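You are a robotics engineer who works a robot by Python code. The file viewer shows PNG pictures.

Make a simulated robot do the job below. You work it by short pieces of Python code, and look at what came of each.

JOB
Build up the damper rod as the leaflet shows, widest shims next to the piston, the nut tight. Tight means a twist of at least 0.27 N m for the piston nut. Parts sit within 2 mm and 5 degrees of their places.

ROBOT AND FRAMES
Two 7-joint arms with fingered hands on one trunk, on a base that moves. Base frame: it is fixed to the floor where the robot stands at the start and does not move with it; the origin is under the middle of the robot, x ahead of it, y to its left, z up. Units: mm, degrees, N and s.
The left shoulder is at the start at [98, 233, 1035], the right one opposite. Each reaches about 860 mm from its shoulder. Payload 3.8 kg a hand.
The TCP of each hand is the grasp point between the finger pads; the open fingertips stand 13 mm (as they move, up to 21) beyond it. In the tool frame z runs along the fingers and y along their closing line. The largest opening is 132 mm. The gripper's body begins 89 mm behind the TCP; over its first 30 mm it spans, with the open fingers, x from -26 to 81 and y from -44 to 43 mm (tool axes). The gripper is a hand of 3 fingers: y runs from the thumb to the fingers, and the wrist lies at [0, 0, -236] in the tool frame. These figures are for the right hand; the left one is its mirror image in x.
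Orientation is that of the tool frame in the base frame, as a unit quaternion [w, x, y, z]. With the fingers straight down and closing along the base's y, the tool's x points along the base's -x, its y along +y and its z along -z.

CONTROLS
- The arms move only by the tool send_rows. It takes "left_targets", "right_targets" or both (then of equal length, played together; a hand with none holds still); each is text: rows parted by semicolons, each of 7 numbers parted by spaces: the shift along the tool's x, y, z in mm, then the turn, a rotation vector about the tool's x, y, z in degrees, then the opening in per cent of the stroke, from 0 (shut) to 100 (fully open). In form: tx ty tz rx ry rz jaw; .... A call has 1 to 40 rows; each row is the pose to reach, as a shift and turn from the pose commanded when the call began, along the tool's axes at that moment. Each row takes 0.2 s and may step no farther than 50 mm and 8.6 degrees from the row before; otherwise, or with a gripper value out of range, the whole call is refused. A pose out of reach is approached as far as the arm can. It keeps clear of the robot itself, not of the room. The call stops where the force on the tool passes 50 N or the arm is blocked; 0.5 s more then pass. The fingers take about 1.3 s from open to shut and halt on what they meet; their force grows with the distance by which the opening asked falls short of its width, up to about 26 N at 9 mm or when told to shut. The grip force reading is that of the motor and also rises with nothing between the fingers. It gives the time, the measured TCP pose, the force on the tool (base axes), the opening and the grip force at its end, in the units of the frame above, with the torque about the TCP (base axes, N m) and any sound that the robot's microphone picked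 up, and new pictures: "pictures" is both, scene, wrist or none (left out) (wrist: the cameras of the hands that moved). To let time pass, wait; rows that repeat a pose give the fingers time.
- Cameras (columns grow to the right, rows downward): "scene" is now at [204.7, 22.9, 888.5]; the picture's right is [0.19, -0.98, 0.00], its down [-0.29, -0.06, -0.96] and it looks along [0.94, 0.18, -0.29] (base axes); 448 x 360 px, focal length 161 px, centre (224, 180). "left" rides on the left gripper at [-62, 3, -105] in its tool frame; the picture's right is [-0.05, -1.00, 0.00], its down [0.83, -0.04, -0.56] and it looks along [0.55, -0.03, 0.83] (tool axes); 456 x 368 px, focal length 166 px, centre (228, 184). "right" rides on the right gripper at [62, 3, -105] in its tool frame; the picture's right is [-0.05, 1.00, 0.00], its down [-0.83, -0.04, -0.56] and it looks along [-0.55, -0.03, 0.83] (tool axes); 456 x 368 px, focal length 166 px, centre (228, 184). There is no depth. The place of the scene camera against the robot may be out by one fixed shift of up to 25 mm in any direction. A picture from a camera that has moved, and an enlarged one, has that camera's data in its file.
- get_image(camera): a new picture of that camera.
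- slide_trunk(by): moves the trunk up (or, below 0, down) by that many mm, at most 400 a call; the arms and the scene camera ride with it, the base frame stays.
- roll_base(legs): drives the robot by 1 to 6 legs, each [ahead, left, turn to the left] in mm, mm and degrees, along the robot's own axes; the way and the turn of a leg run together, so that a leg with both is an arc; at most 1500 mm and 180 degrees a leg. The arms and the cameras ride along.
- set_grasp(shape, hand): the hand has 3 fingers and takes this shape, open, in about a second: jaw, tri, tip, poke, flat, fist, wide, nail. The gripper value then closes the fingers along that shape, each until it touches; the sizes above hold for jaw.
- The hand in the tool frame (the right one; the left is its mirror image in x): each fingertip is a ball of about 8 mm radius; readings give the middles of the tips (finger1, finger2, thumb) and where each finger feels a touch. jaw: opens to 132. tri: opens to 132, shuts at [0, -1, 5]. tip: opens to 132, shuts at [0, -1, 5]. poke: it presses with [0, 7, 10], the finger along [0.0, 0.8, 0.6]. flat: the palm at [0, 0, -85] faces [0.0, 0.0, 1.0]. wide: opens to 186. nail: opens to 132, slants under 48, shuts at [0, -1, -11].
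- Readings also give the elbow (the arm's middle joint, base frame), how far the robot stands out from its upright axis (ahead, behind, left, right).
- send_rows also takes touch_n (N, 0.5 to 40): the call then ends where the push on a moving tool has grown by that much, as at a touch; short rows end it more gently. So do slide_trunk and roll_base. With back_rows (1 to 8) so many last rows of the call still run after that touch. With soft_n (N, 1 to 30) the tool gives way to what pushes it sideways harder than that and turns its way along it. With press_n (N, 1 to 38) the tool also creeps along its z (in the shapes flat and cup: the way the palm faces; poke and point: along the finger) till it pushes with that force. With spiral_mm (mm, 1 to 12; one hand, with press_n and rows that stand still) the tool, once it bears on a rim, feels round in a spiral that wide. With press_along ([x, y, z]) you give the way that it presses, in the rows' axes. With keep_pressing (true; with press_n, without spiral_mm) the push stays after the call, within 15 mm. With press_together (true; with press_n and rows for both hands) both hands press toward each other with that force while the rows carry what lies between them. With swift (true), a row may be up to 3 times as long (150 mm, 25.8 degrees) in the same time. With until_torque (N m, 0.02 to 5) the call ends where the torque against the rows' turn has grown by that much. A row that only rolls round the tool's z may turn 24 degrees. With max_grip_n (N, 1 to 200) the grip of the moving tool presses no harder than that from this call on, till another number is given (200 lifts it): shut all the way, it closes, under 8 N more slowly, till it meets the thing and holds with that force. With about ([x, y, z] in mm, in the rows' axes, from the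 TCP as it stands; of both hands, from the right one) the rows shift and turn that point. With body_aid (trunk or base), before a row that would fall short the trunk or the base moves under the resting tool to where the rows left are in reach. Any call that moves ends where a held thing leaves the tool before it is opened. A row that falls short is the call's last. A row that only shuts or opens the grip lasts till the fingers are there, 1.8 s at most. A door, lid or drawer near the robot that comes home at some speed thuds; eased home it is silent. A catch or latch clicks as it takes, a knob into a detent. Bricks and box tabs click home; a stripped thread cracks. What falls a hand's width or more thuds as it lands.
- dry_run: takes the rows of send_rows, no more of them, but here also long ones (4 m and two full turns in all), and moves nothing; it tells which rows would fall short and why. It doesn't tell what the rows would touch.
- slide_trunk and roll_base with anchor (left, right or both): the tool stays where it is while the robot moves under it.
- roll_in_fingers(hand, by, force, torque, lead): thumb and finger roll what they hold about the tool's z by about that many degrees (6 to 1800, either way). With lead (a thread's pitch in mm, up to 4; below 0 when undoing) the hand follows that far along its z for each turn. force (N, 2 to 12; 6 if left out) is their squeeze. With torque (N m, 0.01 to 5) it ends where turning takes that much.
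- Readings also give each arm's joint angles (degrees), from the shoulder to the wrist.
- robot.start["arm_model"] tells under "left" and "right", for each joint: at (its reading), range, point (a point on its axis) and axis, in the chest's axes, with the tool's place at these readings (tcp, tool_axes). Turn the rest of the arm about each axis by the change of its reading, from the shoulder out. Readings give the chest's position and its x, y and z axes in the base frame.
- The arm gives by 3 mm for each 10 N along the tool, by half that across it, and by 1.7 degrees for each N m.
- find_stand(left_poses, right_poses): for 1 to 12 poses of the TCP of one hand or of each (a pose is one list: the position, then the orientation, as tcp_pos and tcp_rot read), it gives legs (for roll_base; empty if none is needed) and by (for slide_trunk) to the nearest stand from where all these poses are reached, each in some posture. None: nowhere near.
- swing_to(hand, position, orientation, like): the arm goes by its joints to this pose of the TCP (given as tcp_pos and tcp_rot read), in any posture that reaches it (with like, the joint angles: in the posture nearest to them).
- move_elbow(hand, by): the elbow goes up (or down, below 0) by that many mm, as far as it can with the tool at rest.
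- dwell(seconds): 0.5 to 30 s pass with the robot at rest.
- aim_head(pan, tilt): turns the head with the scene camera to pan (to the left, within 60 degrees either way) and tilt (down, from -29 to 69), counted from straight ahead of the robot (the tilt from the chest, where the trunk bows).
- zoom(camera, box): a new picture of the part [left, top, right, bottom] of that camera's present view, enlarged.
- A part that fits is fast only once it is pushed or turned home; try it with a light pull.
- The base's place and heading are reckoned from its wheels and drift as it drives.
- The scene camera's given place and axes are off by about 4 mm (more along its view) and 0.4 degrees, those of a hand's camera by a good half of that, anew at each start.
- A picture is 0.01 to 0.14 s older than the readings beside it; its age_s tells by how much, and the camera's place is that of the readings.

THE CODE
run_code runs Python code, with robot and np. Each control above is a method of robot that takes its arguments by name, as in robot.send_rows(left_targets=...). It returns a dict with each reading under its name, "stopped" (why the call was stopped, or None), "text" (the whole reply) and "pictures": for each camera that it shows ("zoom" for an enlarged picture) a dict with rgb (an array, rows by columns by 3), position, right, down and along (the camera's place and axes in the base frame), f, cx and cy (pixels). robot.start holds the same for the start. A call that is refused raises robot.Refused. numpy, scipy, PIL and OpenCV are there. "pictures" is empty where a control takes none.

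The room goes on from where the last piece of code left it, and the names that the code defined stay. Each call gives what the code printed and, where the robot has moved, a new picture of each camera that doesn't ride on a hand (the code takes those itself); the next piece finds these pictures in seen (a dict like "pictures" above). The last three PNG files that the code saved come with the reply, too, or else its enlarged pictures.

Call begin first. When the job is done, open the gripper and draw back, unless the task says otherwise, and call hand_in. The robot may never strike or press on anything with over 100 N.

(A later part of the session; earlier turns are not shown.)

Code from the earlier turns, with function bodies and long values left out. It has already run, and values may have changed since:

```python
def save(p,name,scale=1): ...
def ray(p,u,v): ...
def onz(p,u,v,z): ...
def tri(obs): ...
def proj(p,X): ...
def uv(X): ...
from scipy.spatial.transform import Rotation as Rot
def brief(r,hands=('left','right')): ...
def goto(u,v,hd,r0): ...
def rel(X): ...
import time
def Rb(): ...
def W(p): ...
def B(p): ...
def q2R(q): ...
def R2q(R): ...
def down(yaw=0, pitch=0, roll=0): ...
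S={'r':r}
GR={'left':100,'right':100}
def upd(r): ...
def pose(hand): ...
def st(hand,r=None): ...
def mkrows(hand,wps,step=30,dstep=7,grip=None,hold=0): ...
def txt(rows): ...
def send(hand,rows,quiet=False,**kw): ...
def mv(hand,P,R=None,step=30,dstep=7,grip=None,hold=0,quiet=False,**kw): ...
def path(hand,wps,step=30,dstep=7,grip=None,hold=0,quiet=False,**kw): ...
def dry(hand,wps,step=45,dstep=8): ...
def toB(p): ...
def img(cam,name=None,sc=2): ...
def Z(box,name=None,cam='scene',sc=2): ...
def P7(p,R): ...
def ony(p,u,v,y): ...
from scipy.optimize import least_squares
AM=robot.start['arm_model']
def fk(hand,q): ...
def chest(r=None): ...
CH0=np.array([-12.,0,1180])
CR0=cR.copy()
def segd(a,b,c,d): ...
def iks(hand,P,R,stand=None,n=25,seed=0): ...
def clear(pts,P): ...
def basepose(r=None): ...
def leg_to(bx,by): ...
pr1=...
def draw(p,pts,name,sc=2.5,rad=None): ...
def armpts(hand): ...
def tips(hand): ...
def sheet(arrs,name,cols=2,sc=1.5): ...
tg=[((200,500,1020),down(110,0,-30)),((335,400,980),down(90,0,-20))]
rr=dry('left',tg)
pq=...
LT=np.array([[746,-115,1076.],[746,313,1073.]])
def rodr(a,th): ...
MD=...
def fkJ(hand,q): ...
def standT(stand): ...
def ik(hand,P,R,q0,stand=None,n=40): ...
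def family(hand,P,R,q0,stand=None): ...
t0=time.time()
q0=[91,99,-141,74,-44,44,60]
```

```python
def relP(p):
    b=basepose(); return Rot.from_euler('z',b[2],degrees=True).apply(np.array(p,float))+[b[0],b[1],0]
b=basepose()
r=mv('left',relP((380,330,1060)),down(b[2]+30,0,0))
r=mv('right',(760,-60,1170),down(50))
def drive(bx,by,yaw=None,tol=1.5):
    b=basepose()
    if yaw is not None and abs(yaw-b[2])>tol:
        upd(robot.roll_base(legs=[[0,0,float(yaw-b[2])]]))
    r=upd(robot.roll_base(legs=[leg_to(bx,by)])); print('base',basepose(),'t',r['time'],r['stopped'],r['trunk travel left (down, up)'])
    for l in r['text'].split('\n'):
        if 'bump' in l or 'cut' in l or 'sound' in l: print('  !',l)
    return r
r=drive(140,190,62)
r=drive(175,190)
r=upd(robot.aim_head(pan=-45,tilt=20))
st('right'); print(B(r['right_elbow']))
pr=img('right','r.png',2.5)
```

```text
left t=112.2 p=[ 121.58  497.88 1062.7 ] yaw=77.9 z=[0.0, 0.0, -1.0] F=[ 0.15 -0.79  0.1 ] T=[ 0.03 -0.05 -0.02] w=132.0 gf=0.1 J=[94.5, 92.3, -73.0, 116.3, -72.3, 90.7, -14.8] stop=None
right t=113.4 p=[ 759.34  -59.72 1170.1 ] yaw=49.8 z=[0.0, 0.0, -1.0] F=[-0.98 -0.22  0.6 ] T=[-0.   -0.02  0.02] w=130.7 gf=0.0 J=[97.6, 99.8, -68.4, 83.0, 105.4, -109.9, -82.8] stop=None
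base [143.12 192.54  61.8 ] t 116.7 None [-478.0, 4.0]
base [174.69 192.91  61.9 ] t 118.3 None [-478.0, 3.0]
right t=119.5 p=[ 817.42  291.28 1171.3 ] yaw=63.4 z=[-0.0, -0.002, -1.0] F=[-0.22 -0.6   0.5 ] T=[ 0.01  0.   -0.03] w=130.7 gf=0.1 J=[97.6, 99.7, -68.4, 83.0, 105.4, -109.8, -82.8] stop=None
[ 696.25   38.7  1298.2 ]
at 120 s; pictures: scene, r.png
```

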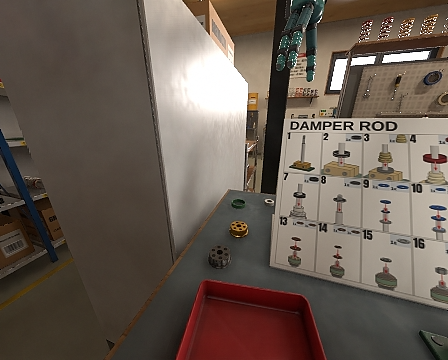

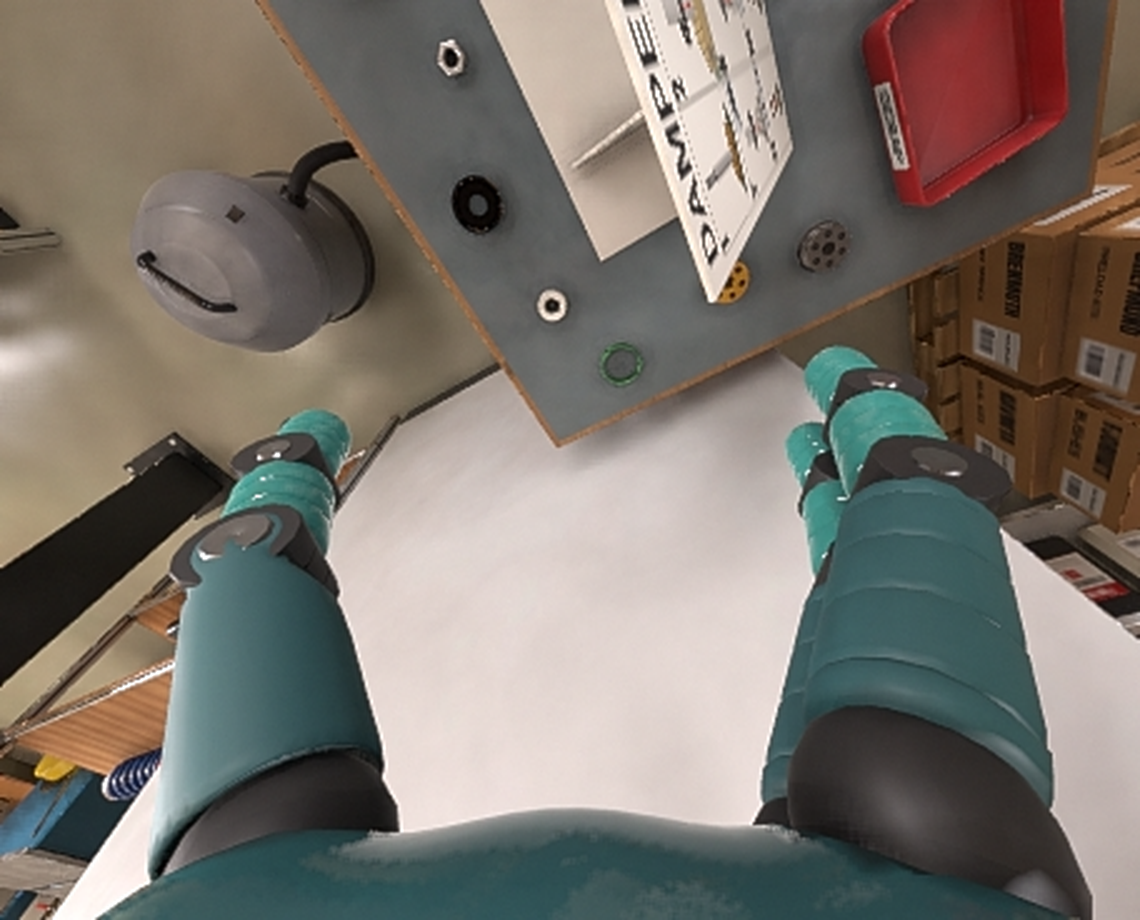

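```python
for n,(u,v,z) in dict(nut=(451,58,813),cup=(477,204,810),white=(552,305,815),green=(621,364,812),c=(558,447,807),lb2=(602,261,808),top=(713,302,1073),grey=(825,246,815)).items():
    print(n,onz(pr,u/2.5,v/2.5,z))
print(tri([(pr,713/2.5,302/2.5),(pr1,787/2.5,653/2.5)]), tri([(pr,602/2.5,261/2.5),(pr1,676/2.5,487/2.5)]))
def clr(hand='right'):
    A=armpts(hand); P=pose(hand)[0]
    print(' elbow',np.round(A[3]),'clear fore',round(min(segd(A[3],A[4],*LT),segd(A[4],A[5],*LT))),'upper',round(segd(A[2],A[3],*LT)),'hand',round(segd(A[5],P,*LT)),'trunk',S['r']['trunk travel left (down, up)'])
    return min(segd(A[3],A[4],*LT),segd(A[4],A[5],*LT))
r=mv('right',(872,204,1130),down(63),grip=55); clr()
r=mv('right',(872,204,1030)); clr()
r=mv('right',(872,204,950)); clr()
pr=img('right','r.png',2)
```

```text
nut [830.01 114.46 813.  ]
cup [873.06 206.73 810.  ]
white [857.58 321.08 815.  ]
green [822.02 418.02 812.  ]
c [945.37 482.71 807.  ]
lb2 [791.54 310.33 808.  ]
top [ 751.57  310.15 1073.  ]
grey [592.45 406.31 815.  ]
(array([ 747.62,  313.85, 1062.94]), array([2.17, 2.17])) (array([789.83, 310.86, 804.33]), array([1.75, 1.75]))
right t=120.8 p=[ 872.39  202.19 1127.3 ] yaw=63.0 z=[-0.004, 0.0, -1.0] F=[-0.13 -0.88  0.1 ] T=[-0.01 -0.   -0.02] w=81.0 gf=0.1 J=[88.6, 110.2, -71.9, 80.1, 106.1, -101.9, -98.5] stop=None
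 elbow [ 681.  -17. 1294.] clear fore 229 upper 228 hand 137 trunk [-478.0, 3.0]
right t=122.2 p=[ 871.2   204.85 1030.9 ] yaw=63.0 z=[-0.004, -0.002, -1.0] F=[-0.   -0.95 -0.8 ] T=[ 0.01  0.01 -0.04] w=73.1 gf=0.1 J=[78.7, 111.4, -78.9, 87.5, 108.9, -84.1, -97.5] stop=None
 elbow [ 680.  -24. 1288.] clear fore 211 upper 222 hand 125 trunk [-478.0, 3.0]
right t=123.2 p=[873.22 204.47 950.4 ] yaw=63.0 z=[-0.004, -0.002, -1.0] F=[0.1  0.35 0.1 ] T=[-0.03  0.01  0.  ] w=73.1 gf=0.0 J=[71.1, 108.4, -83.9, 89.0, 109.1, -70.8, -97.4] stop=None
 elbow [ 689.  -13. 1274.] clear fore 161 upper 207 hand 127 trunk [-478.0, 3.0]
at 123 s; pictures: scene, r.png
```

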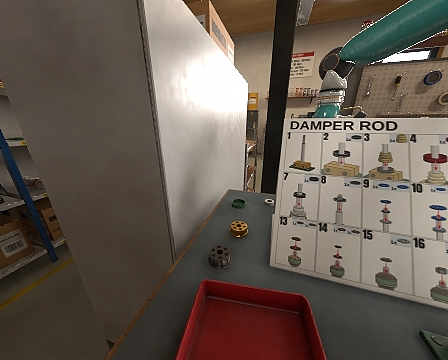

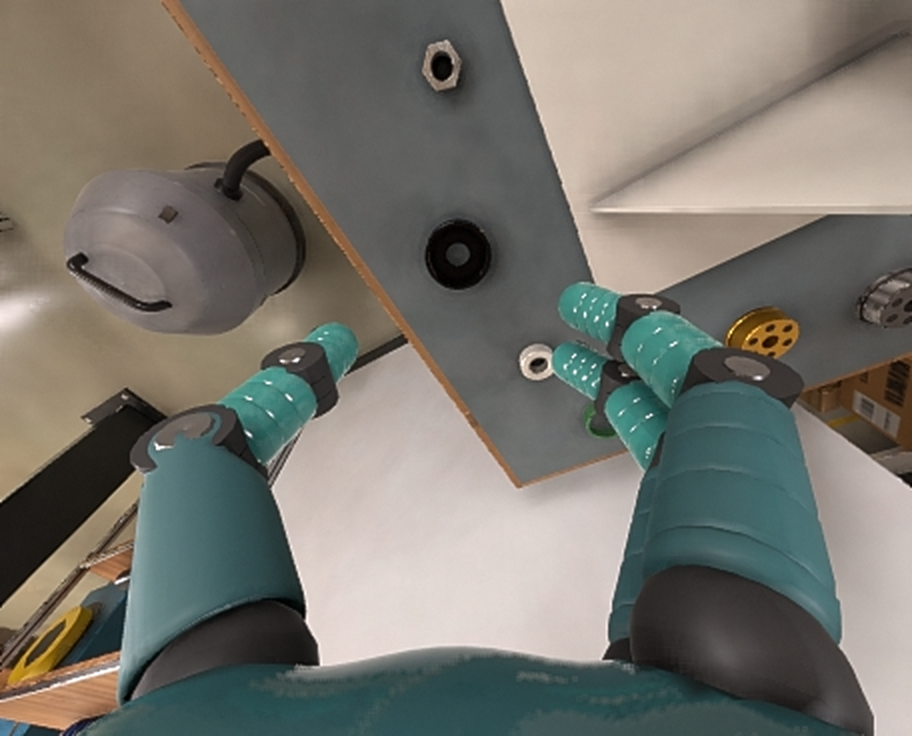

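```python
import cv2
from scipy.ndimage import map_coordinates, gaussian_filter
def projN(p,X):
    d=np.asarray(X,float)-p['position']; z=d@p['along']
    return p['cx']+p['f']*(d@p['right'])/z, p['cy']+p['f']*(d@p['down'])/z
def samp(p,X,sig=0):
    u,v=projN(p,X); a=np.asarray(p['rgb']).astype(float)
    if sig: a=gaussian_filter(a,(sig,sig,0))
    return np.stack([map_coordinates(a[...,c],[v-0.5,u-0.5],order=1,mode='constant') for c in range(3)],-1)
def zoomat(cam,X,half,name=None,sc=2):
    p0=img(cam); u,v=proj(p0,X); zz=(np.array(X)-p0['position'])@p0['along']
    H,Wd=p0['rgb'].shape[:2]
    hh=max(half*p0['f']/zz,H/12); hw=hh*Wd/H
    u=np.clip(u,hw,Wd-hw); v=np.clip(v,hh,H-hh)
    return Z([u-hw,v-hh,u+hw,v+hh],name,cam,sc)
def rect(p,c,half=30,n=450,circles=(),gam=1.0,ax=None):
    ex,ey=(np.array([1.,0,0]),np.array([0,1.,0])) if ax is None else ax
    g=(np.arange(n)+0.5)/n*2*half-half
    X=np.array(c,float)-g[:,None,None]*ex-g[None,:,None]*ey
    a=(255*(samp(p,X)/255)**gam).astype('uint8').copy()
    k=n/(2*half)
    for t in range(-int(half//5)*5,int(half)+1,5):
        q=int(n/2+t*k); L=10 if t%10==0 else 5
        cv2.line(a,(q,0),(q,L),(255,255,0)); cv2.line(a,(0,q),(L,q),(255,255,0))
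    cv2.drawMarker(a,(n//2,n//2),(0,255,0),cv2.MARKER_CROSS,9)
    for cc,rad in circles:
        d=np.array(cc)-c
        for th in np.arange(0,360,10):
            u=n/2-(d@ey+rad*np.sin(np.radians(th)))*k; v=n/2-(d@ex+rad*np.cos(np.radians(th)))*k
            cv2.circle(a,(int(u),int(v)),1,(255,0,255),-1)
    return a
def fitc(p,c,r0,dr=2.0,ang=(0,360),sign=0,it=3,fixr=False,ax=None,sig=1.0,chan=None):
    ex,ey=(np.array([1.,0,0]),np.array([0,1.,0])) if ax is None else ax
    c=np.array(c,float); r_=r0
    th=np.radians(np.concatenate([np.arange(a,b,3.) for a,b in (ang if isinstance(ang,list) else [ang])]))
    dirs=np.cos(th)[:,None]*ex+np.sin(th)[:,None]*ey
    for k in range(it):
        rs=np.arange(r_-dr,r_+dr+1e-6,0.05)
        v=samp(p,c+dirs[:,None,:]*rs[None,:,None],sig); v=np.sqrt(v+4)
        g=np.gradient(gaussian_filter(v,(0.7,2,0)),axis=1)
        if chan is not None: e=(g@np.array(chan,float))
        else: e=np.linalg.norm(g,axis=2) if sign==0 else sign*g.sum(2)
        j=e.argmax(1); w=e.max(1); ok=(j>0)&(j<len(rs)-1)&(w>0.25*np.median(w))
        P=np.c_[np.cos(th),np.sin(th)][ok]*rs[j[ok]][:,None]
        f=(lambda a:np.linalg.norm(P-a[:2],axis=1)-(r0 if fixr else a[2]))
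        s_=least_squares(f,[0,0,r_],loss='cauchy',f_scale=0.2)
        c=c+s_.x[0]*ex+s_.x[1]*ey; r_=r0 if fixr else s_.x[2]; dr=max(dr*0.6,0.6)
    res=f(s_.x); return c,round(r_,2),round(float((np.abs(res)<0.3).sum()/len(th)),2)
pa=zoomat('right',(873,207,807),35)
ca=fitc(pa,onz(pr,457/2,253/2,807),8,2.5,sign=-1); print(ca)
r=mv('right',(873,206,870)); clr()
pb=zoomat('right',(873,207,807),35)
cb=fitc(pb,ca[0],8,2.5,sign=-1); print(cb)
print(tri([(pa,*proj(pa,ca[0])),(pb,*proj(pb,cb[0]))]))
sheet([pb['rgb'],rect(pb,cb[0],30,circles=[cb[:2]],gam=0.6)],'a.png',2,1.4)
```

```text
(array([871.62, 208.98, 807.  ]), np.float64(7.98), 0.74)
right t=124.3 p=[872.16 207.38 870.3 ] yaw=63.0 z=[-0.002, 0.002, -1.0] F=[-0.13 -0.25 -0.8 ] T=[-0.01 -0.    0.01] w=73.1 gf=0.0 J=[68.8, 102.3, -93.2, 86.7, 109.4, -58.6, -97.6] stop=None
 elbow [ 703.    9. 1254.] clear fore 116 upper 184 hand 127 trunk [-478.0, 3.0]
(array([871.13, 211.45, 807.  ]), np.float64(7.61), 0.72)
(array([868.87, 205.46, 823.76]), array([0.78, 0.78]))
at 124 s; pictures: scene, a.png
```

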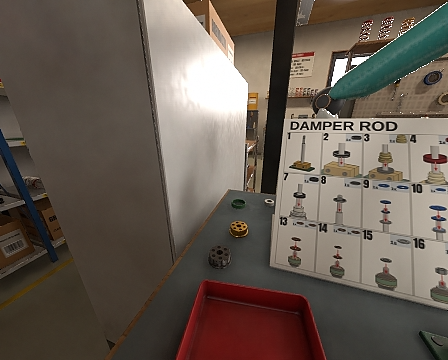

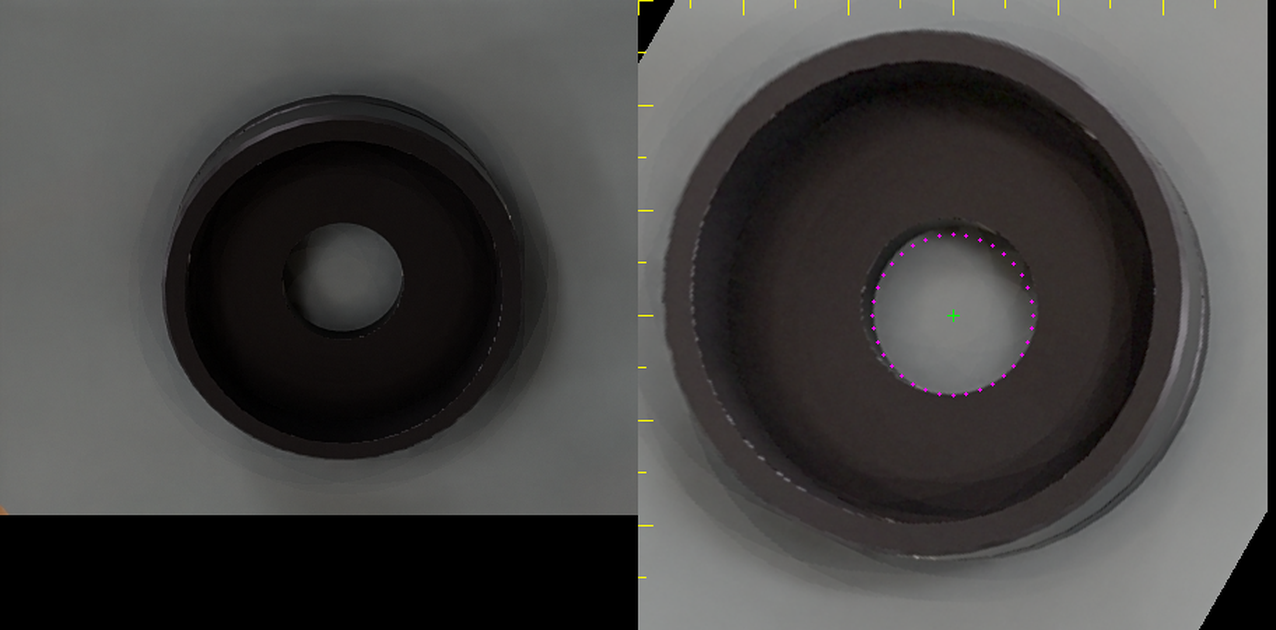

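```python
r=mv('right',(871,209.5,835),down(63),grip=48); clr()
r=mv('right',(871,209.5,810),step=3,touch_n=3); clr()
print(r['text'])
pb=img('right','r.png',2)
```

```text
right t=125.1 p=[872.26 207.41 834.4 ] yaw=63.0 z=[-0.002, 0.0, -1.0] F=[ 0.06 -0.51 -0.3 ] T=[0.   0.03 0.02] w=56.0 gf=0.0 J=[65.3, 98.8, -93.9, 84.6, 109.5, -54.1, -97.6] stop=None
 elbow [ 709.   21. 1239.] clear fore 98 upper 168 hand 127 trunk [-478.0, 3.0]
right t=127.6 p=[870.85 211.37 814.1 ] yaw=63.0 z=[-0.002, 0.0, -1.0] F=[-0.6   0.22  0.6 ] T=[-0.01 -0.    0.  ] w=63.1 gf=0.1 J=[63.2, 96.4, -94.1, 83.1, 109.6, -51.8, -97.6] stop=stopped in row 9 (right hand): the force on the tool changed by as much as was asked; the commanded pose now lies on the row's line, as far along as the tool got
  ! stopped in row 9 (right hand): the force on the tool changed by as much as was asked; the commanded pose now lies on the row's line, as far along as the tool got
 elbow [ 713.   29. 1228.] clear fore 88 upper 156 hand 128 trunk [-479.0, 3.0]
time: 127.6
left_tcp_pos: [2318.0, 686.2, 1062.7]
left_tcp_rot: [-0.001, 0.144, 0.99, -0.001]
left_force: [-0.5, 0.2, 0.2]
left_ft_torque: [0.01, 0.01, 0.0]
left_grip_width: 132.0
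left_finger_force: 0.0
left_shape: jaw
left_fingertips: [[-12.5, 73.9, 5.2], [11.8, 74.0, 4.5], [0.1, -75.0, 4.0]]
left_joint angles: [94.3, 92.1, -73.2, 116.2, -72.4, 90.6, -14.8]
left_elbow: [2301.4, 987.4, 1289.4]
right_tcp_pos: [1620.2, 69.2, 814.1]
right_tcp_rot: [0.0, 0.384, 0.923, 0.001]
right_force: [0.4, 0.5, 0.6]
right_ft_torque: [0.0, 0.01, 0.0]
right_grip_width: 63.1
right_finger_force: 0.1
right_shape: jaw
right_fingertips: [[12.5, 39.1, 5.4], [-12.6, 39.5, 5.5], [-0.6, -41.5, 4.0]]
right_joint angles: [63.2, 96.4, -94.1, 83.1, 109.6, -51.8, -97.6]
right_elbow: [1497.3, 274.6, 1227.2]
right joints allow a turn about the tool's z of: [270.0, -70.0]
trunk travel left (down, up): [-479.0, 3.0]
robot x, y, heading: [1820.0, 736.2, -46.3]
stands out: [459.0, 280.0, 596.0, 677.0]
chest position: [1807.9, 745.5, 1181.8]
chest axes: [[0.684, -0.7167, -0.1359], [0.7234, 0.6904, 0.0], [0.0938, -0.0983, 0.9907]]
head pan, tilt: [-45.0, 19.9]
stopped in row 9 (right hand): the force on the tool changed by as much as was asked; the commanded pose now lies on the row's line, as far along as the tool got
at 128 s; pictures: scene, r.png
```

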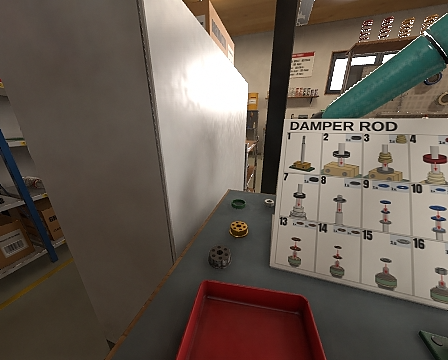

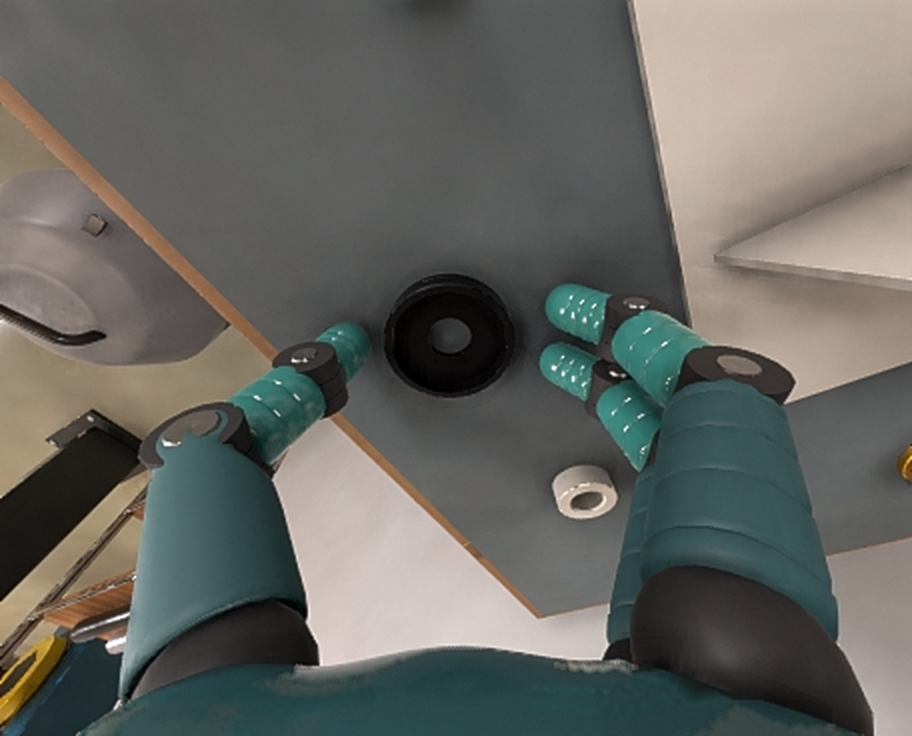

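```python
r=upd(robot.dwell(seconds=0.5)); st('right')
pb=zoomat('right',(871,210,803),35)
cb=fitc(pb,(871.5,211,803),8,2.5,sign=-1); print(cb)
cr=fitc(pb,(871.5,211,811),23,2.5,ang=(-20,160),sign=1); print(cr)
r=upd(robot.dwell(seconds=1)); st('right')
sheet([pb['rgb'],rect(pb,cr[0],30,circles=[cr[:2]],gam=0.6)],'a.png',2,1.4)
```

```text
right t=128.1 p=[870.85 211.37 814.1 ] yaw=63.0 z=[-0.002, 0.0, -1.0] F=[ 0.   0.  -0.5] T=[ 0.02 -0.06  0.  ] w=63.1 gf=0.0 J=[63.2, 96.4, -94.1, 83.1, 109.6, -51.8, -97.5] stop=None
  ! right_mean force: [0.14, -0.14, 1.01]
  ! right_touch: [-, [-13.0, 40.5, 14.0], -]
(array([872.32, 209.81, 803.  ]), np.float64(7.64), 0.65)
(array([872.8 , 211.98, 811.  ]), np.float64(22.36), 0.57)
right t=129.1 p=[870.88 211.28 814.5 ] yaw=63.0 z=[-0.002, 0.0, -1.0] F=[1.04 0.03 1.2 ] T=[0.05 0.06 0.  ] w=63.1 gf=0.0 J=[63.2, 96.4, -94.1, 83.1, 109.7, -51.8, -97.6] stop=None
  ! right_mean force: [-0.13, -0.16, 1.58]
  ! right_touch: [-, [-11.9, 39.1, 14.5], -]
at 129 s; pictures: scene, a.png
```

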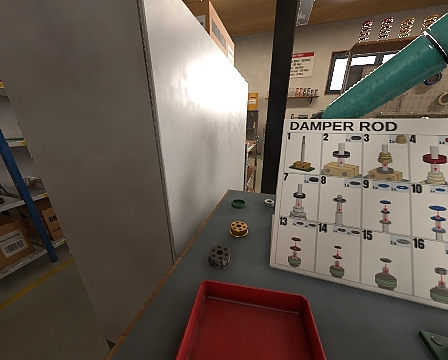

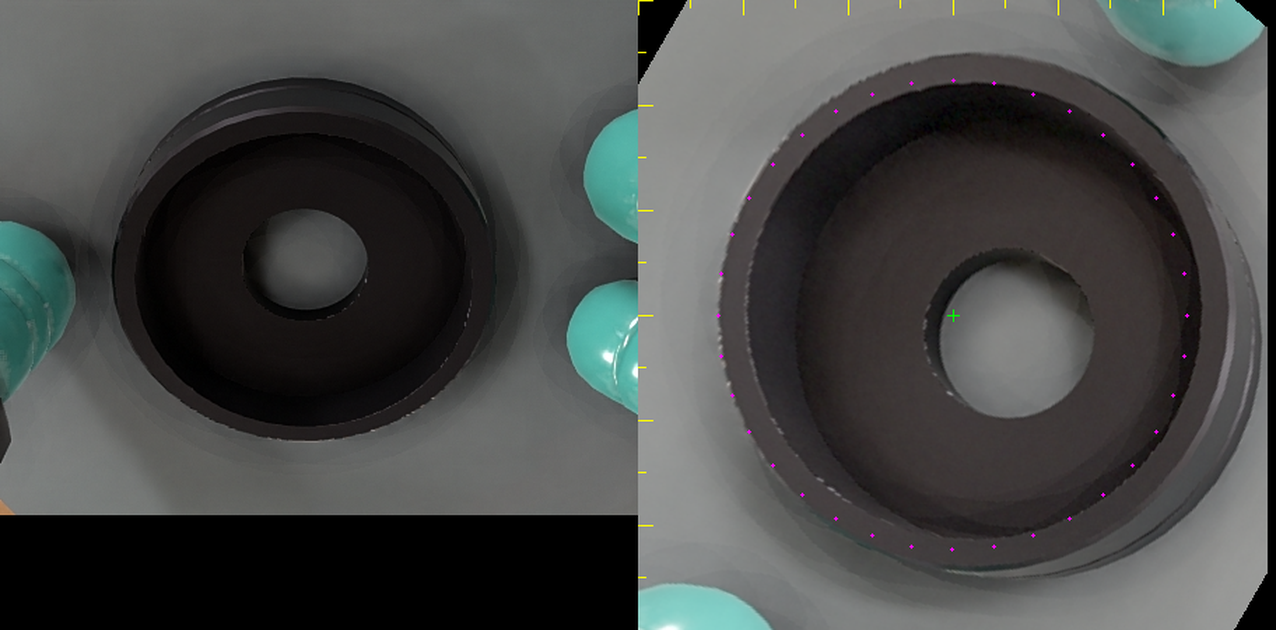

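```python
ZT=800.5
r=mv('right',(872.4,210.2,815.5),down(63),hold=2)
def grip(hand,g,n=1,**kw):
    return send(hand,[[0,0,0,0,0,0,g]]*n,**kw)
r=grip('right',0,max_grip_n=8); print(r['right_fingertips'])
r=grip('right',0,3); print(r['right_fingertips'])
P=pose('right')[0]
r=mv('right',P+[0,0,24],step=8,hold=1); print(r['right_fingertips'])
pb=zoomat('right',pose('right')[0]-[0,0,8],40,'r.png')
```

```text
right t=129.8 p=[872.48 208.01 814.4 ] yaw=63.0 z=[-0.002, 0.0, -1.0] F=[-0.32 -0.31  1.1 ] T=[ 0.   -0.01  0.01] w=63.4 gf=0.1 J=[63.1, 96.5, -94.0, 82.8, 109.9, -51.9, -98.0] stop=None
  ! right_mean force: [-0.11, 0.5, 0.44]
  ! right_touch: [-, [-13.0, 40.6, 14.9], -]
right t=131.5 p=[872.54 208.14 814.4 ] yaw=63.0 z=[-0.002, 0.0, -1.0] F=[ 0.25  0.19 -0.4 ] T=[ 0.03 -0.02  0.03] w=40.7 gf=8.1 J=[63.1, 96.5, -94.0, 82.9, 109.8, -51.9, -97.9] stop=None
  ! right_mean force: [0.1, 0.21, 0.6]
  ! right_touch: [[8.7, 21.3, 4.6], [-9.9, 23.8, 4.4], [-0.1, -21.9, 3.3]]
[[11.5, 28.6, 4.8], [-11.9, 29.7, 5.3], [0.2, -29.2, 4.0]]
right t=132.2 p=[872.42 208.2  814.4 ] yaw=63.0 z=[-0.002, 0.0, -1.0] F=[ 0.19  0.69 -0.4 ] T=[ 0.02 -0.   -0.01] w=40.2 gf=8.3 J=[63.1, 96.5, -94.0, 82.8, 109.8, -51.9, -97.9] stop=None
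  ! right_mean force: [-0.19, 0.1, 0.08]
  ! right_touch: [[9.0, 22.2, 6.0], [-10.3, 23.6, 5.4], [0.3, -21.5, 4.1]]
[[11.5, 28.6, 4.8], [-11.9, 29.7, 5.3], [0.2, -29.2, 4.0]]
right t=133.3 p=[872.2  208.87 837.9 ] yaw=62.9 z=[0.008, -0.003, -1.0] F=[-0.85  0.98 -0.8 ] T=[ 0.02  0.02 -0.01] w=40.2 gf=7.9 J=[64.7, 99.3, -92.7, 85.3, 108.7, -54.4, -96.9] stop=None
  ! right_touch: [[8.6, 22.4, 4.9], [-10.3, 24.0, 4.6], [-1.0, -21.5, 3.4]]
[[11.5, 28.6, 4.8], [-11.9, 29.7, 5.3], [0.2, -29.2, 4.0]]
at 133 s; pictures: scene, r.png
```

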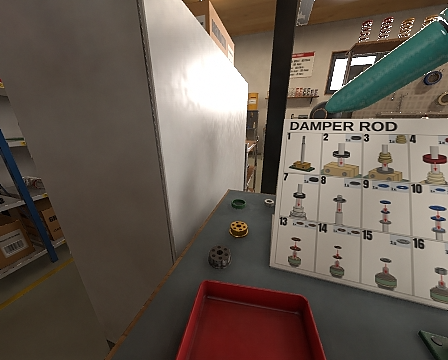

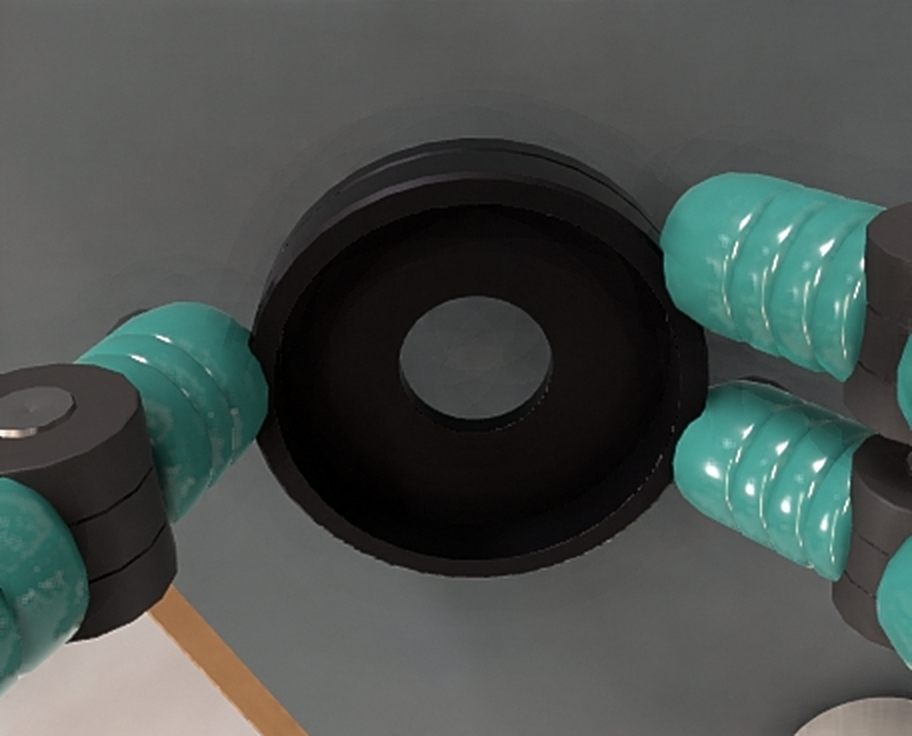

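```python
r=mv('right',(872,208,1000),down(63),quiet=True); clr()
r=mv('right',(860,200,1150),down(63),quiet=True); clr()
r=mv('right',(640,220,1150),down(55)); clr()
def driveA(bx=90,by=20,yaw=15):
    b=basepose()
    upd(robot.roll_base(legs=[leg_to(bx,by)]))
    b=basepose()
    r=upd(robot.roll_base(legs=[[0,0,float(yaw-b[2])]])); print('base',basepose(),r['stopped'])
    return r
r=driveA()
st('right');st('left')
r=upd(robot.aim_head(pan=-8,tilt=25))
ps=img('scene','s.png',2.5)
```

```text
elbow [ 684.  -19. 1285.] clear fore 197 upper 219 hand 127 trunk [-479.0, 3.0]
 elbow [ 678.  -21. 1299.] clear fore 234 upper 233 hand 135 trunk [-479.0, 3.0]
right t=138.4 p=[ 641.57  217.15 1153.  ] yaw=55.0 z=[0.0, 0.002, -1.0] F=[-0.42 -0.98 -0.3 ] T=[-0.03  0.01  0.01] w=40.0 gf=7.3 J=[94.7, 120.9, -58.8, 127.1, 123.8, -102.7, -49.2] stop=None
  ! right_touch: [[10.0, 22.3, 4.8], [-10.4, 24.5, 4.5], [-1.6, -22.2, 4.0]]
 elbow [ 647.  -71. 1308.] clear fore 253 upper 253 hand 131 trunk [-479.0, 3.0]
base [89.85 17.44 15.7 ] None
right t=143.0 p=[ 429.38 -301.26 1153.8 ] yaw=8.9 z=[0.002, 0.008, -1.0] F=[ 0.57  0.19 -0.5 ] T=[-0.03 -0.01 -0.02] w=40.2 gf=7.9 J=[94.7, 121.0, -58.9, 126.9, 123.9, -102.6, -49.4] stop=None
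  ! right_touch: [[9.3, 22.1, 3.9], [-10.0, 24.4, 5.4], [-0.3, -22.6, 3.8]]
left t=143.0 p=[ 366.14  434.39 1063.5 ] yaw=45.4 z=[-0.002, 0.0, -1.0] F=[-1.05 -0.66  0.5 ] T=[0.01 0.06 0.  ] w=132.0 gf=0.0 J=[94.4, 92.2, -73.1, 116.3, -72.3, 90.7, -14.7] stop=None
at 144 s; pictures: scene, s.png
```

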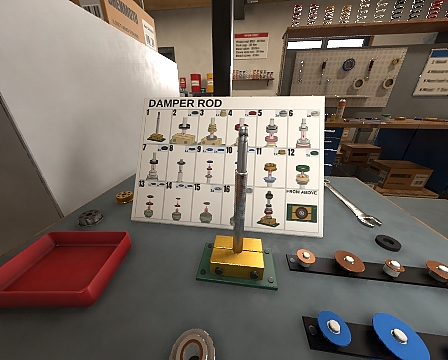

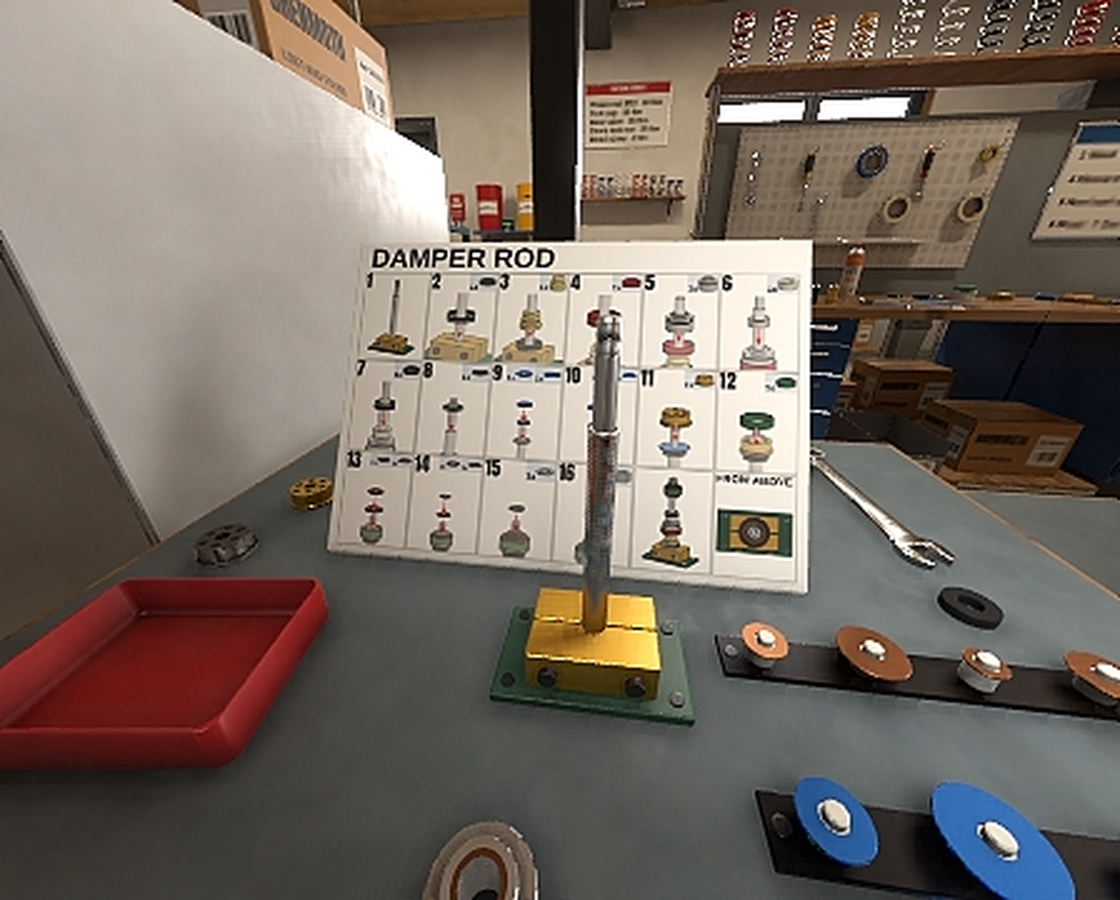

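```python
V_=[]
for P,yw in [((470,-40,1120),10),((560,0,1120),50),((470,130,1120),50),((450,60,1090),-30)]:
    r=mv('right',P,down(yw),hold=2)
    p_=img('right'); z_=zoomat('right',(510,66,1040),25); V_.append((p_,z_,pose('right')))
sheet([v[0]['rgb'] for v in V_],'a.png',2,1.5)
sheet([v[1]['rgb'] for v in V_],'b.png',2,1.5)
```

```text
right t=146.8 p=[ 469.94  -41.39 1118.7 ] yaw=9.9 z=[-0.002, -0.003, -1.0] F=[ 0.41 -0.29 -0.3 ] T=[-0.02  0.02 -0.01] w=40.2 gf=7.9 J=[102.6, 66.9, -61.5, 118.5, 113.7, -99.7, -6.4] stop=None
  ! right_mean force: [0.34, -0.17, -0.39]
  ! right_touch: [[8.7, 21.6, 4.7], [-9.9, 24.7, 5.0], [0.3, -22.5, 3.7]]
right t=148.7 p=[ 559.16    0.05 1120.7 ] yaw=49.8 z=[0.004, -0.001, -1.0] F=[0.79 0.47 1.  ] T=[ 0.02  0.01 -0.03] w=40.2 gf=7.9 J=[103.1, 56.7, -65.6, 96.1, 106.0, -102.1, -59.6] stop=None
  ! right_mean force: [-0.25, 0.14, -0.25]
  ! right_touch: [[8.9, 21.4, 5.7], [-10.9, 23.6, 4.4], [-0.5, -21.7, 4.2]]
right t=150.5 p=[ 471.18  130.28 1120.7 ] yaw=50.2 z=[-0.006, 0.003, -1.0] F=[ 0.57 -0.76  0.6 ] T=[-0.02  0.02  0.02] w=40.2 gf=7.9 J=[110.8, 37.2, -67.3, 93.1, 108.2, -98.7, -42.3] stop=None
  ! right_mean force: [0.3, -0.24, -0.17]
  ! right_touch: [[8.8, 21.8, 5.0], [-10.3, 23.7, 4.8], [-0.3, -21.2, 4.0]]
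right t=153.5 p=[ 448.12   59.54 1087.9 ] yaw=-29.7 z=[0.001, -0.002, -1.0] F=[-0.19 -0.38  0.7 ] T=[-0.03 -0.02 -0.02] w=40.2 gf=7.8 J=[112.3, 50.9, -75.3, 112.2, 112.0, -89.0, 40.9] stop=None
  ! right_mean force: [-0.09, -0.03, -0.04]
  ! right_touch: [[9.2, 22.4, 4.8], [-10.0, 23.4, 5.5], [-0.3, -22.6, 3.9]]
at 154 s; pictures: scene, a.png, b.png
```

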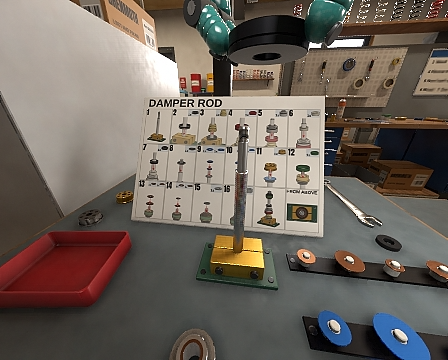

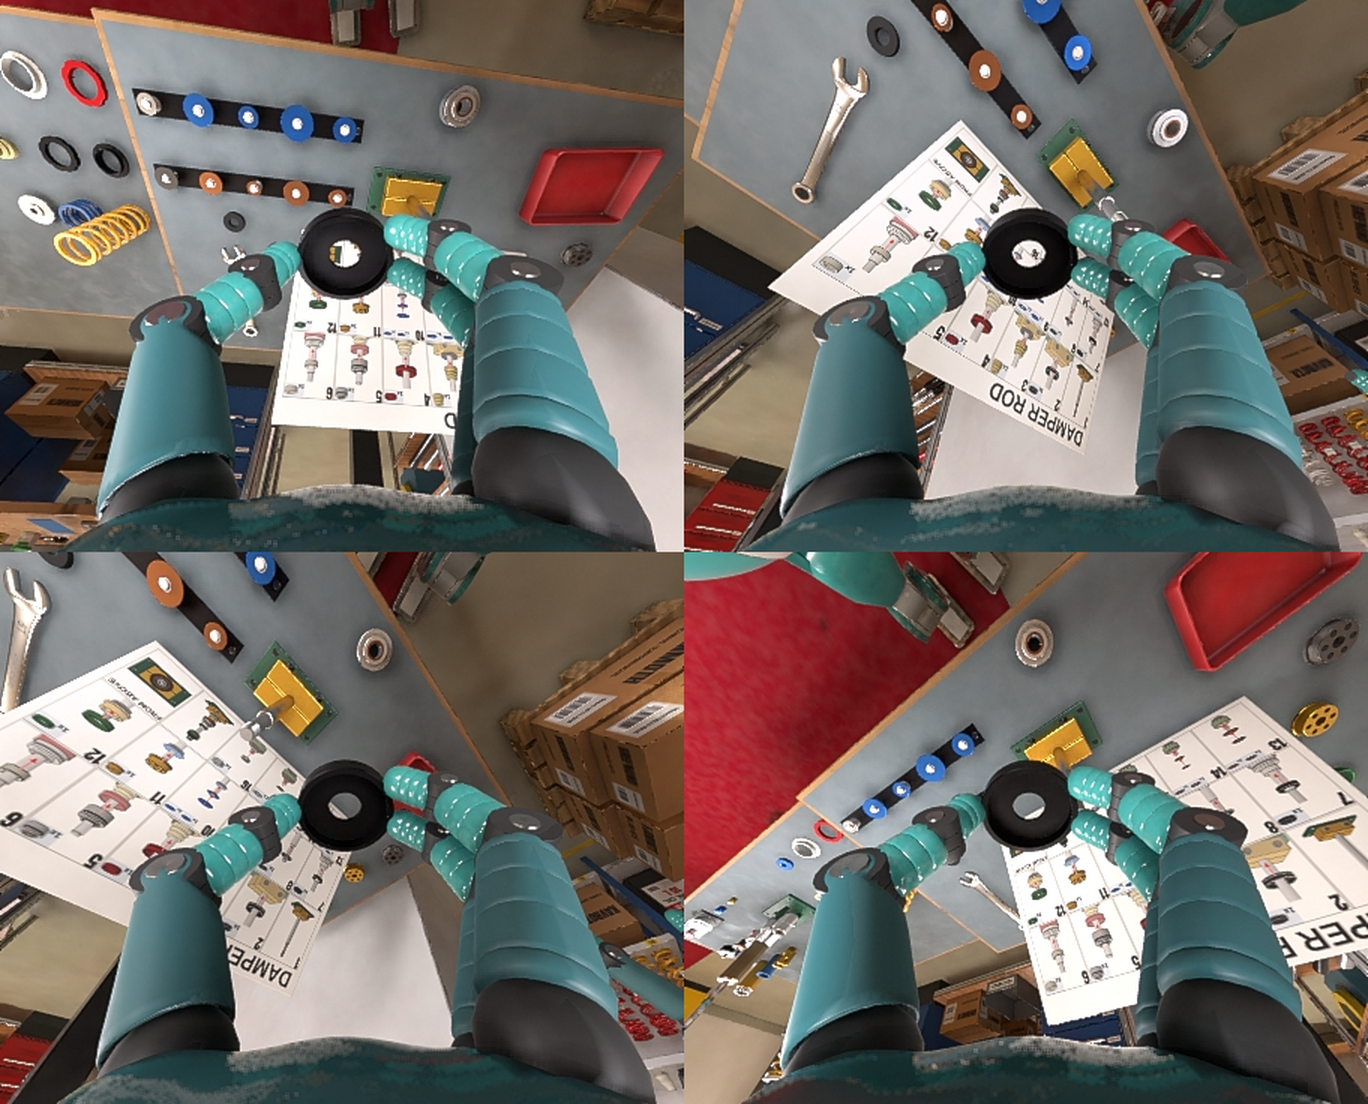

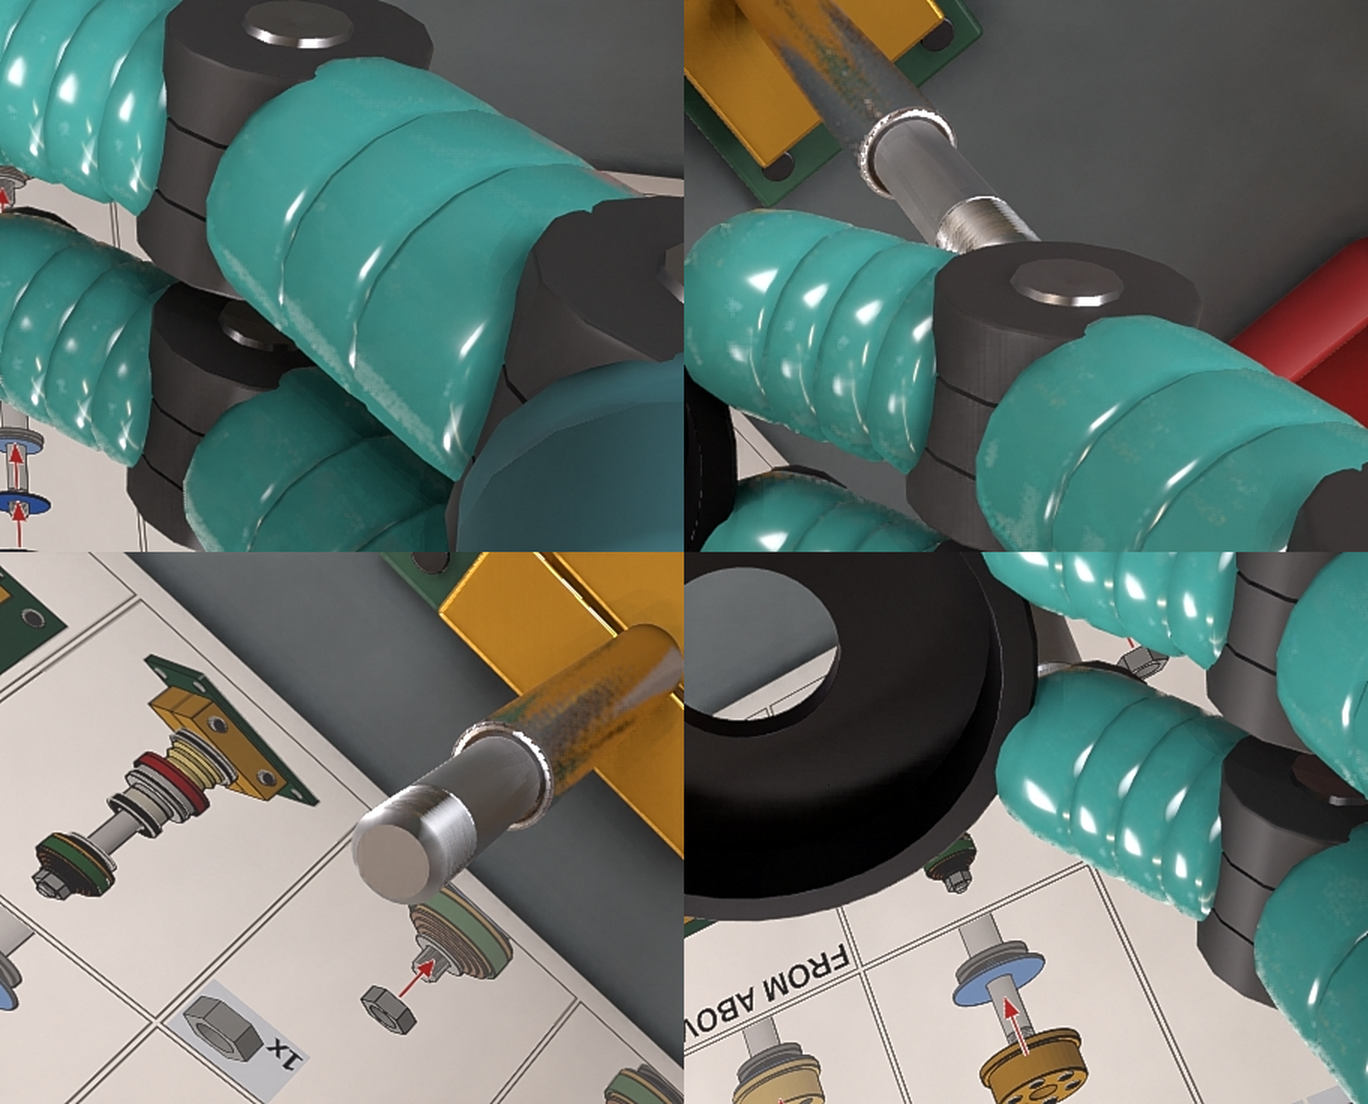

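```python
V2=[V_[2]]
for P,yw in [((560,20,1100),-30),((570,120,1100),0),((560,140,1100),90),((450,130,1100),90),((555,10,1100),10)]:
    r=mv('right',P,down(yw),hold=2,quiet=True); print(P,pose('right')[0])
    p_=img('right'); z_=zoomat('right',(510,66,1040),25); V2.append((p_,z_,pose('right')))
sheet([v[1]['rgb'] for v in V2],'b.png',3,1)
```

```text
(560, 20, 1100) [ 561.33   20.66 1102.3 ]
(570, 120, 1100) [ 570.3   119.19 1099.5 ]
(560, 140, 1100) [ 558.37  139.48 1100.2 ]
(450, 130, 1100) [ 450.69  130.18 1101.4 ]
(555, 10, 1100) [ 554.12   11.86 1098.9 ]
at 164 s; pictures: scene, b.png
```

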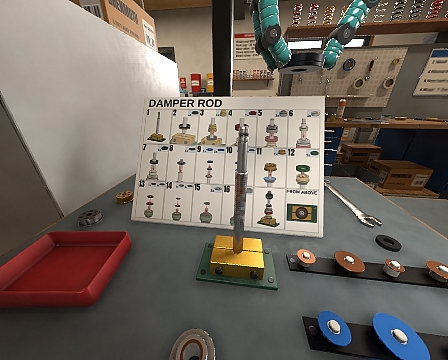

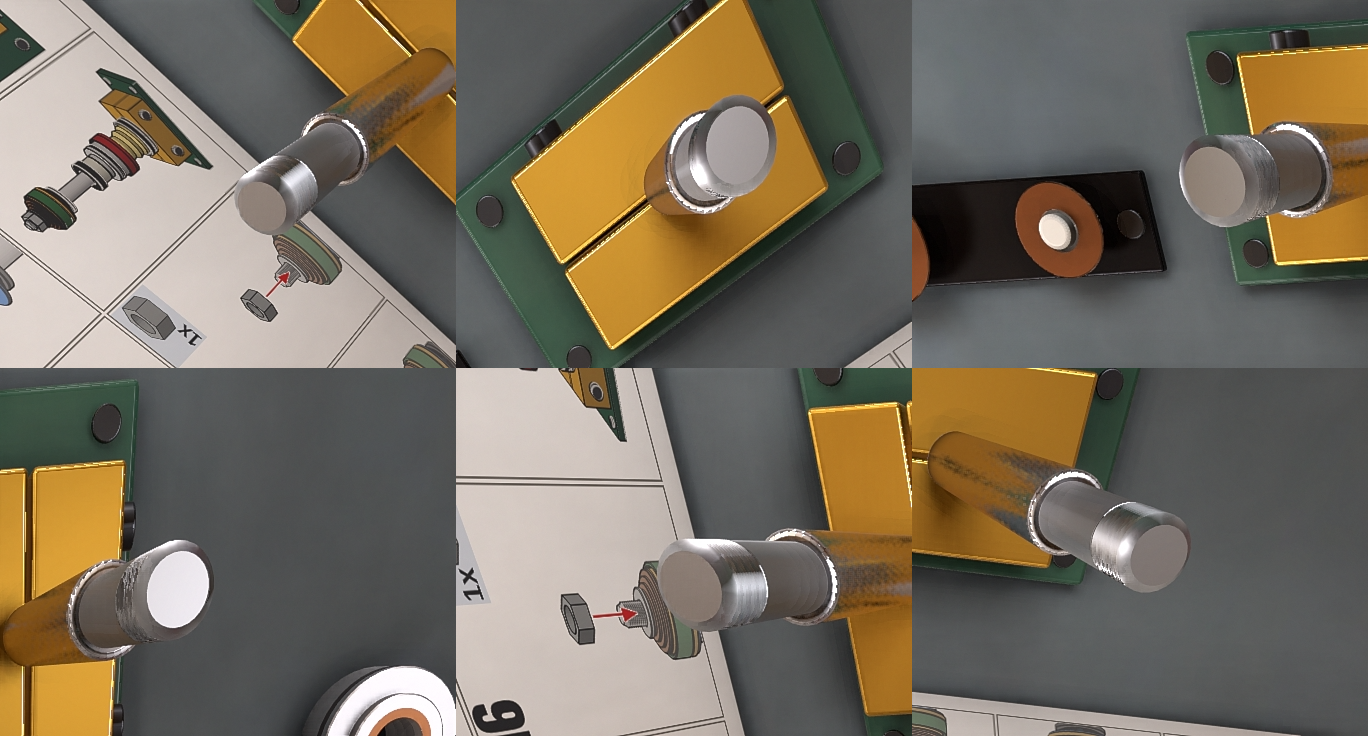

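```python
px=[(261,206),(739-456,142),(1215-912,181),(178,586-368),(691-456,585-368),(1159-912,555-368)]
obs=[(v[1],u,w) for v,(u,w) in zip(V2,px)]
X,res=tri(obs); print(X,res)
ob2=[]
for v,(u,w) in zip(V2,px):
    c=fitc(v[1],onz(v[1],u,w,X[2]),4.1,0.8); print(c)
    ob2.append((v[1],*proj(v[1],c[0])))
X,res=tri(ob2); print(X,res)
def corr(p,dt,dr):
    Rc=np.array([p['right'],p['down'],p['along']]).T; R2=Rc@Rot.from_rotvec(np.radians(dr)).as_matrix()
    q=dict(p); q['position']=p['position']+Rc@dt; q['right'],q['down'],q['along']=R2.T; return q
def f(a):
    out=[]
    for p_,u,w in ob2:
        o,d=ray(corr(p_,a[3:6],a[6:9]),u,w); out+=list(np.cross(a[:3]-o,d)/0.3)
    return np.r_[out,a[3:6]/2,a[6:9]/0.25]
s_=least_squares(f,np.r_[X,np.zeros(6)]); print(s_.x, np.round(np.linalg.norm(s_.fun[:18].reshape(-1,3),axis=1)*0.3,2))
```

```text
[ 511.87   72.03 1031.88] [0.63 3.87 2.71 4.06 2.59 1.01]
(array([ 512.46,   71.66, 1031.88]), np.float64(4.6), 0.77)
(array([ 510.47,   75.15, 1031.88]), np.float64(4.46), 0.82)
(array([ 510.7 ,   73.94, 1031.88]), np.float64(4.73), 0.76)
(array([ 514.44,   69.38, 1031.88]), np.float64(4.48), 1.0)
(array([ 513.71,   70.14, 1031.88]), np.float64(4.63), 0.75)
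(array([ 511.  ,   72.26, 1031.88]), np.float64(4.48), 0.89)
[ 512.05   72.05 1032.04] [0.48 3.45 2.29 3.58 2.43 1.07]
[ 514.2    73.49 1030.84    0.11    2.98    2.2     0.07   -0.08    0.23] [0.78 0.58 0.37 0.5  0.32 0.65]
at 164 s; pictures: none, as the robot has not moved
```

```python
CAL={'right':(s_.x[3:6].copy(),s_.x[6:9].copy())}
SOFF=np.zeros(3)
def toB(p,cam=None):
    q=dict(p); q['position']=B(p['position'])
    for k in('right','down','along'): q[k]=Rb().T@np.array(p[k])
    if cam in CAL: q=corr(q,*CAL[cam])
    if cam=='scene': q['position']=q['position']+Rot.from_euler('z',basepose()[2],degrees=True).apply(SOFF)
    return q
def img(cam,name=None,sc=2):
    p=toB(robot.get_image(camera=cam)['pictures'][cam],cam)
    if name: save(p,name,sc)
    return p
def Z(box,name=None,cam='scene',sc=2):
    p=toB(robot.zoom(camera=cam,box=[float(b) for b in box])['pictures']['zoom'],cam)
    if name: save(p,name,sc)
    return p
ROD=np.array([514.2,73.5,1031.])
r=mv('right',(514,73,1085),down(-85),hold=1,quiet=True)
r=mv('right',(514,73,1060),down(-85),hold=2)
P,Rr=pose('right')
pw=zoomat('right',P-[0,0,15],45)
ch=fitc(pw,P+[0,0,-11.5],8.2,2.5,ang=(30,150),sign=-1,fixr=True); print('hole',ch,Rr.T@(ch[0]-P))
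pz=zoomat('scene',ROD+[0,0,10],35)
sheet([pw['rgb'],pz['rgb'],rect(pw,P-[0,0,11.5],30,circles=[ch[:2]],gam=0.6)],'a.png',2,1.5)
```

```text
right t=168.1 p=[ 512.09   73.73 1061.6 ] yaw=-84.7 z=[0.002, 0.002, -1.0] F=[ 0.44 -0.7  -0.2 ] T=[0.01 0.   0.01] w=40.2 gf=8.1 J=[113.2, 48.7, -84.8, 100.5, 110.5, -83.9, 84.0] stop=None
  ! right_mean force: [0.33, -0.14, -0.76]
  ! right_touch: [[9.6, 22.1, 5.3], [-9.6, 23.9, 5.3], [-0.3, -21.9, 3.9]]
hole (array([ 513.41,   74.09, 1050.1 ]), 8.2, 0.47) [ 0.2   1.32 11.5 ]
at 168 s; pictures: scene, a.png
```

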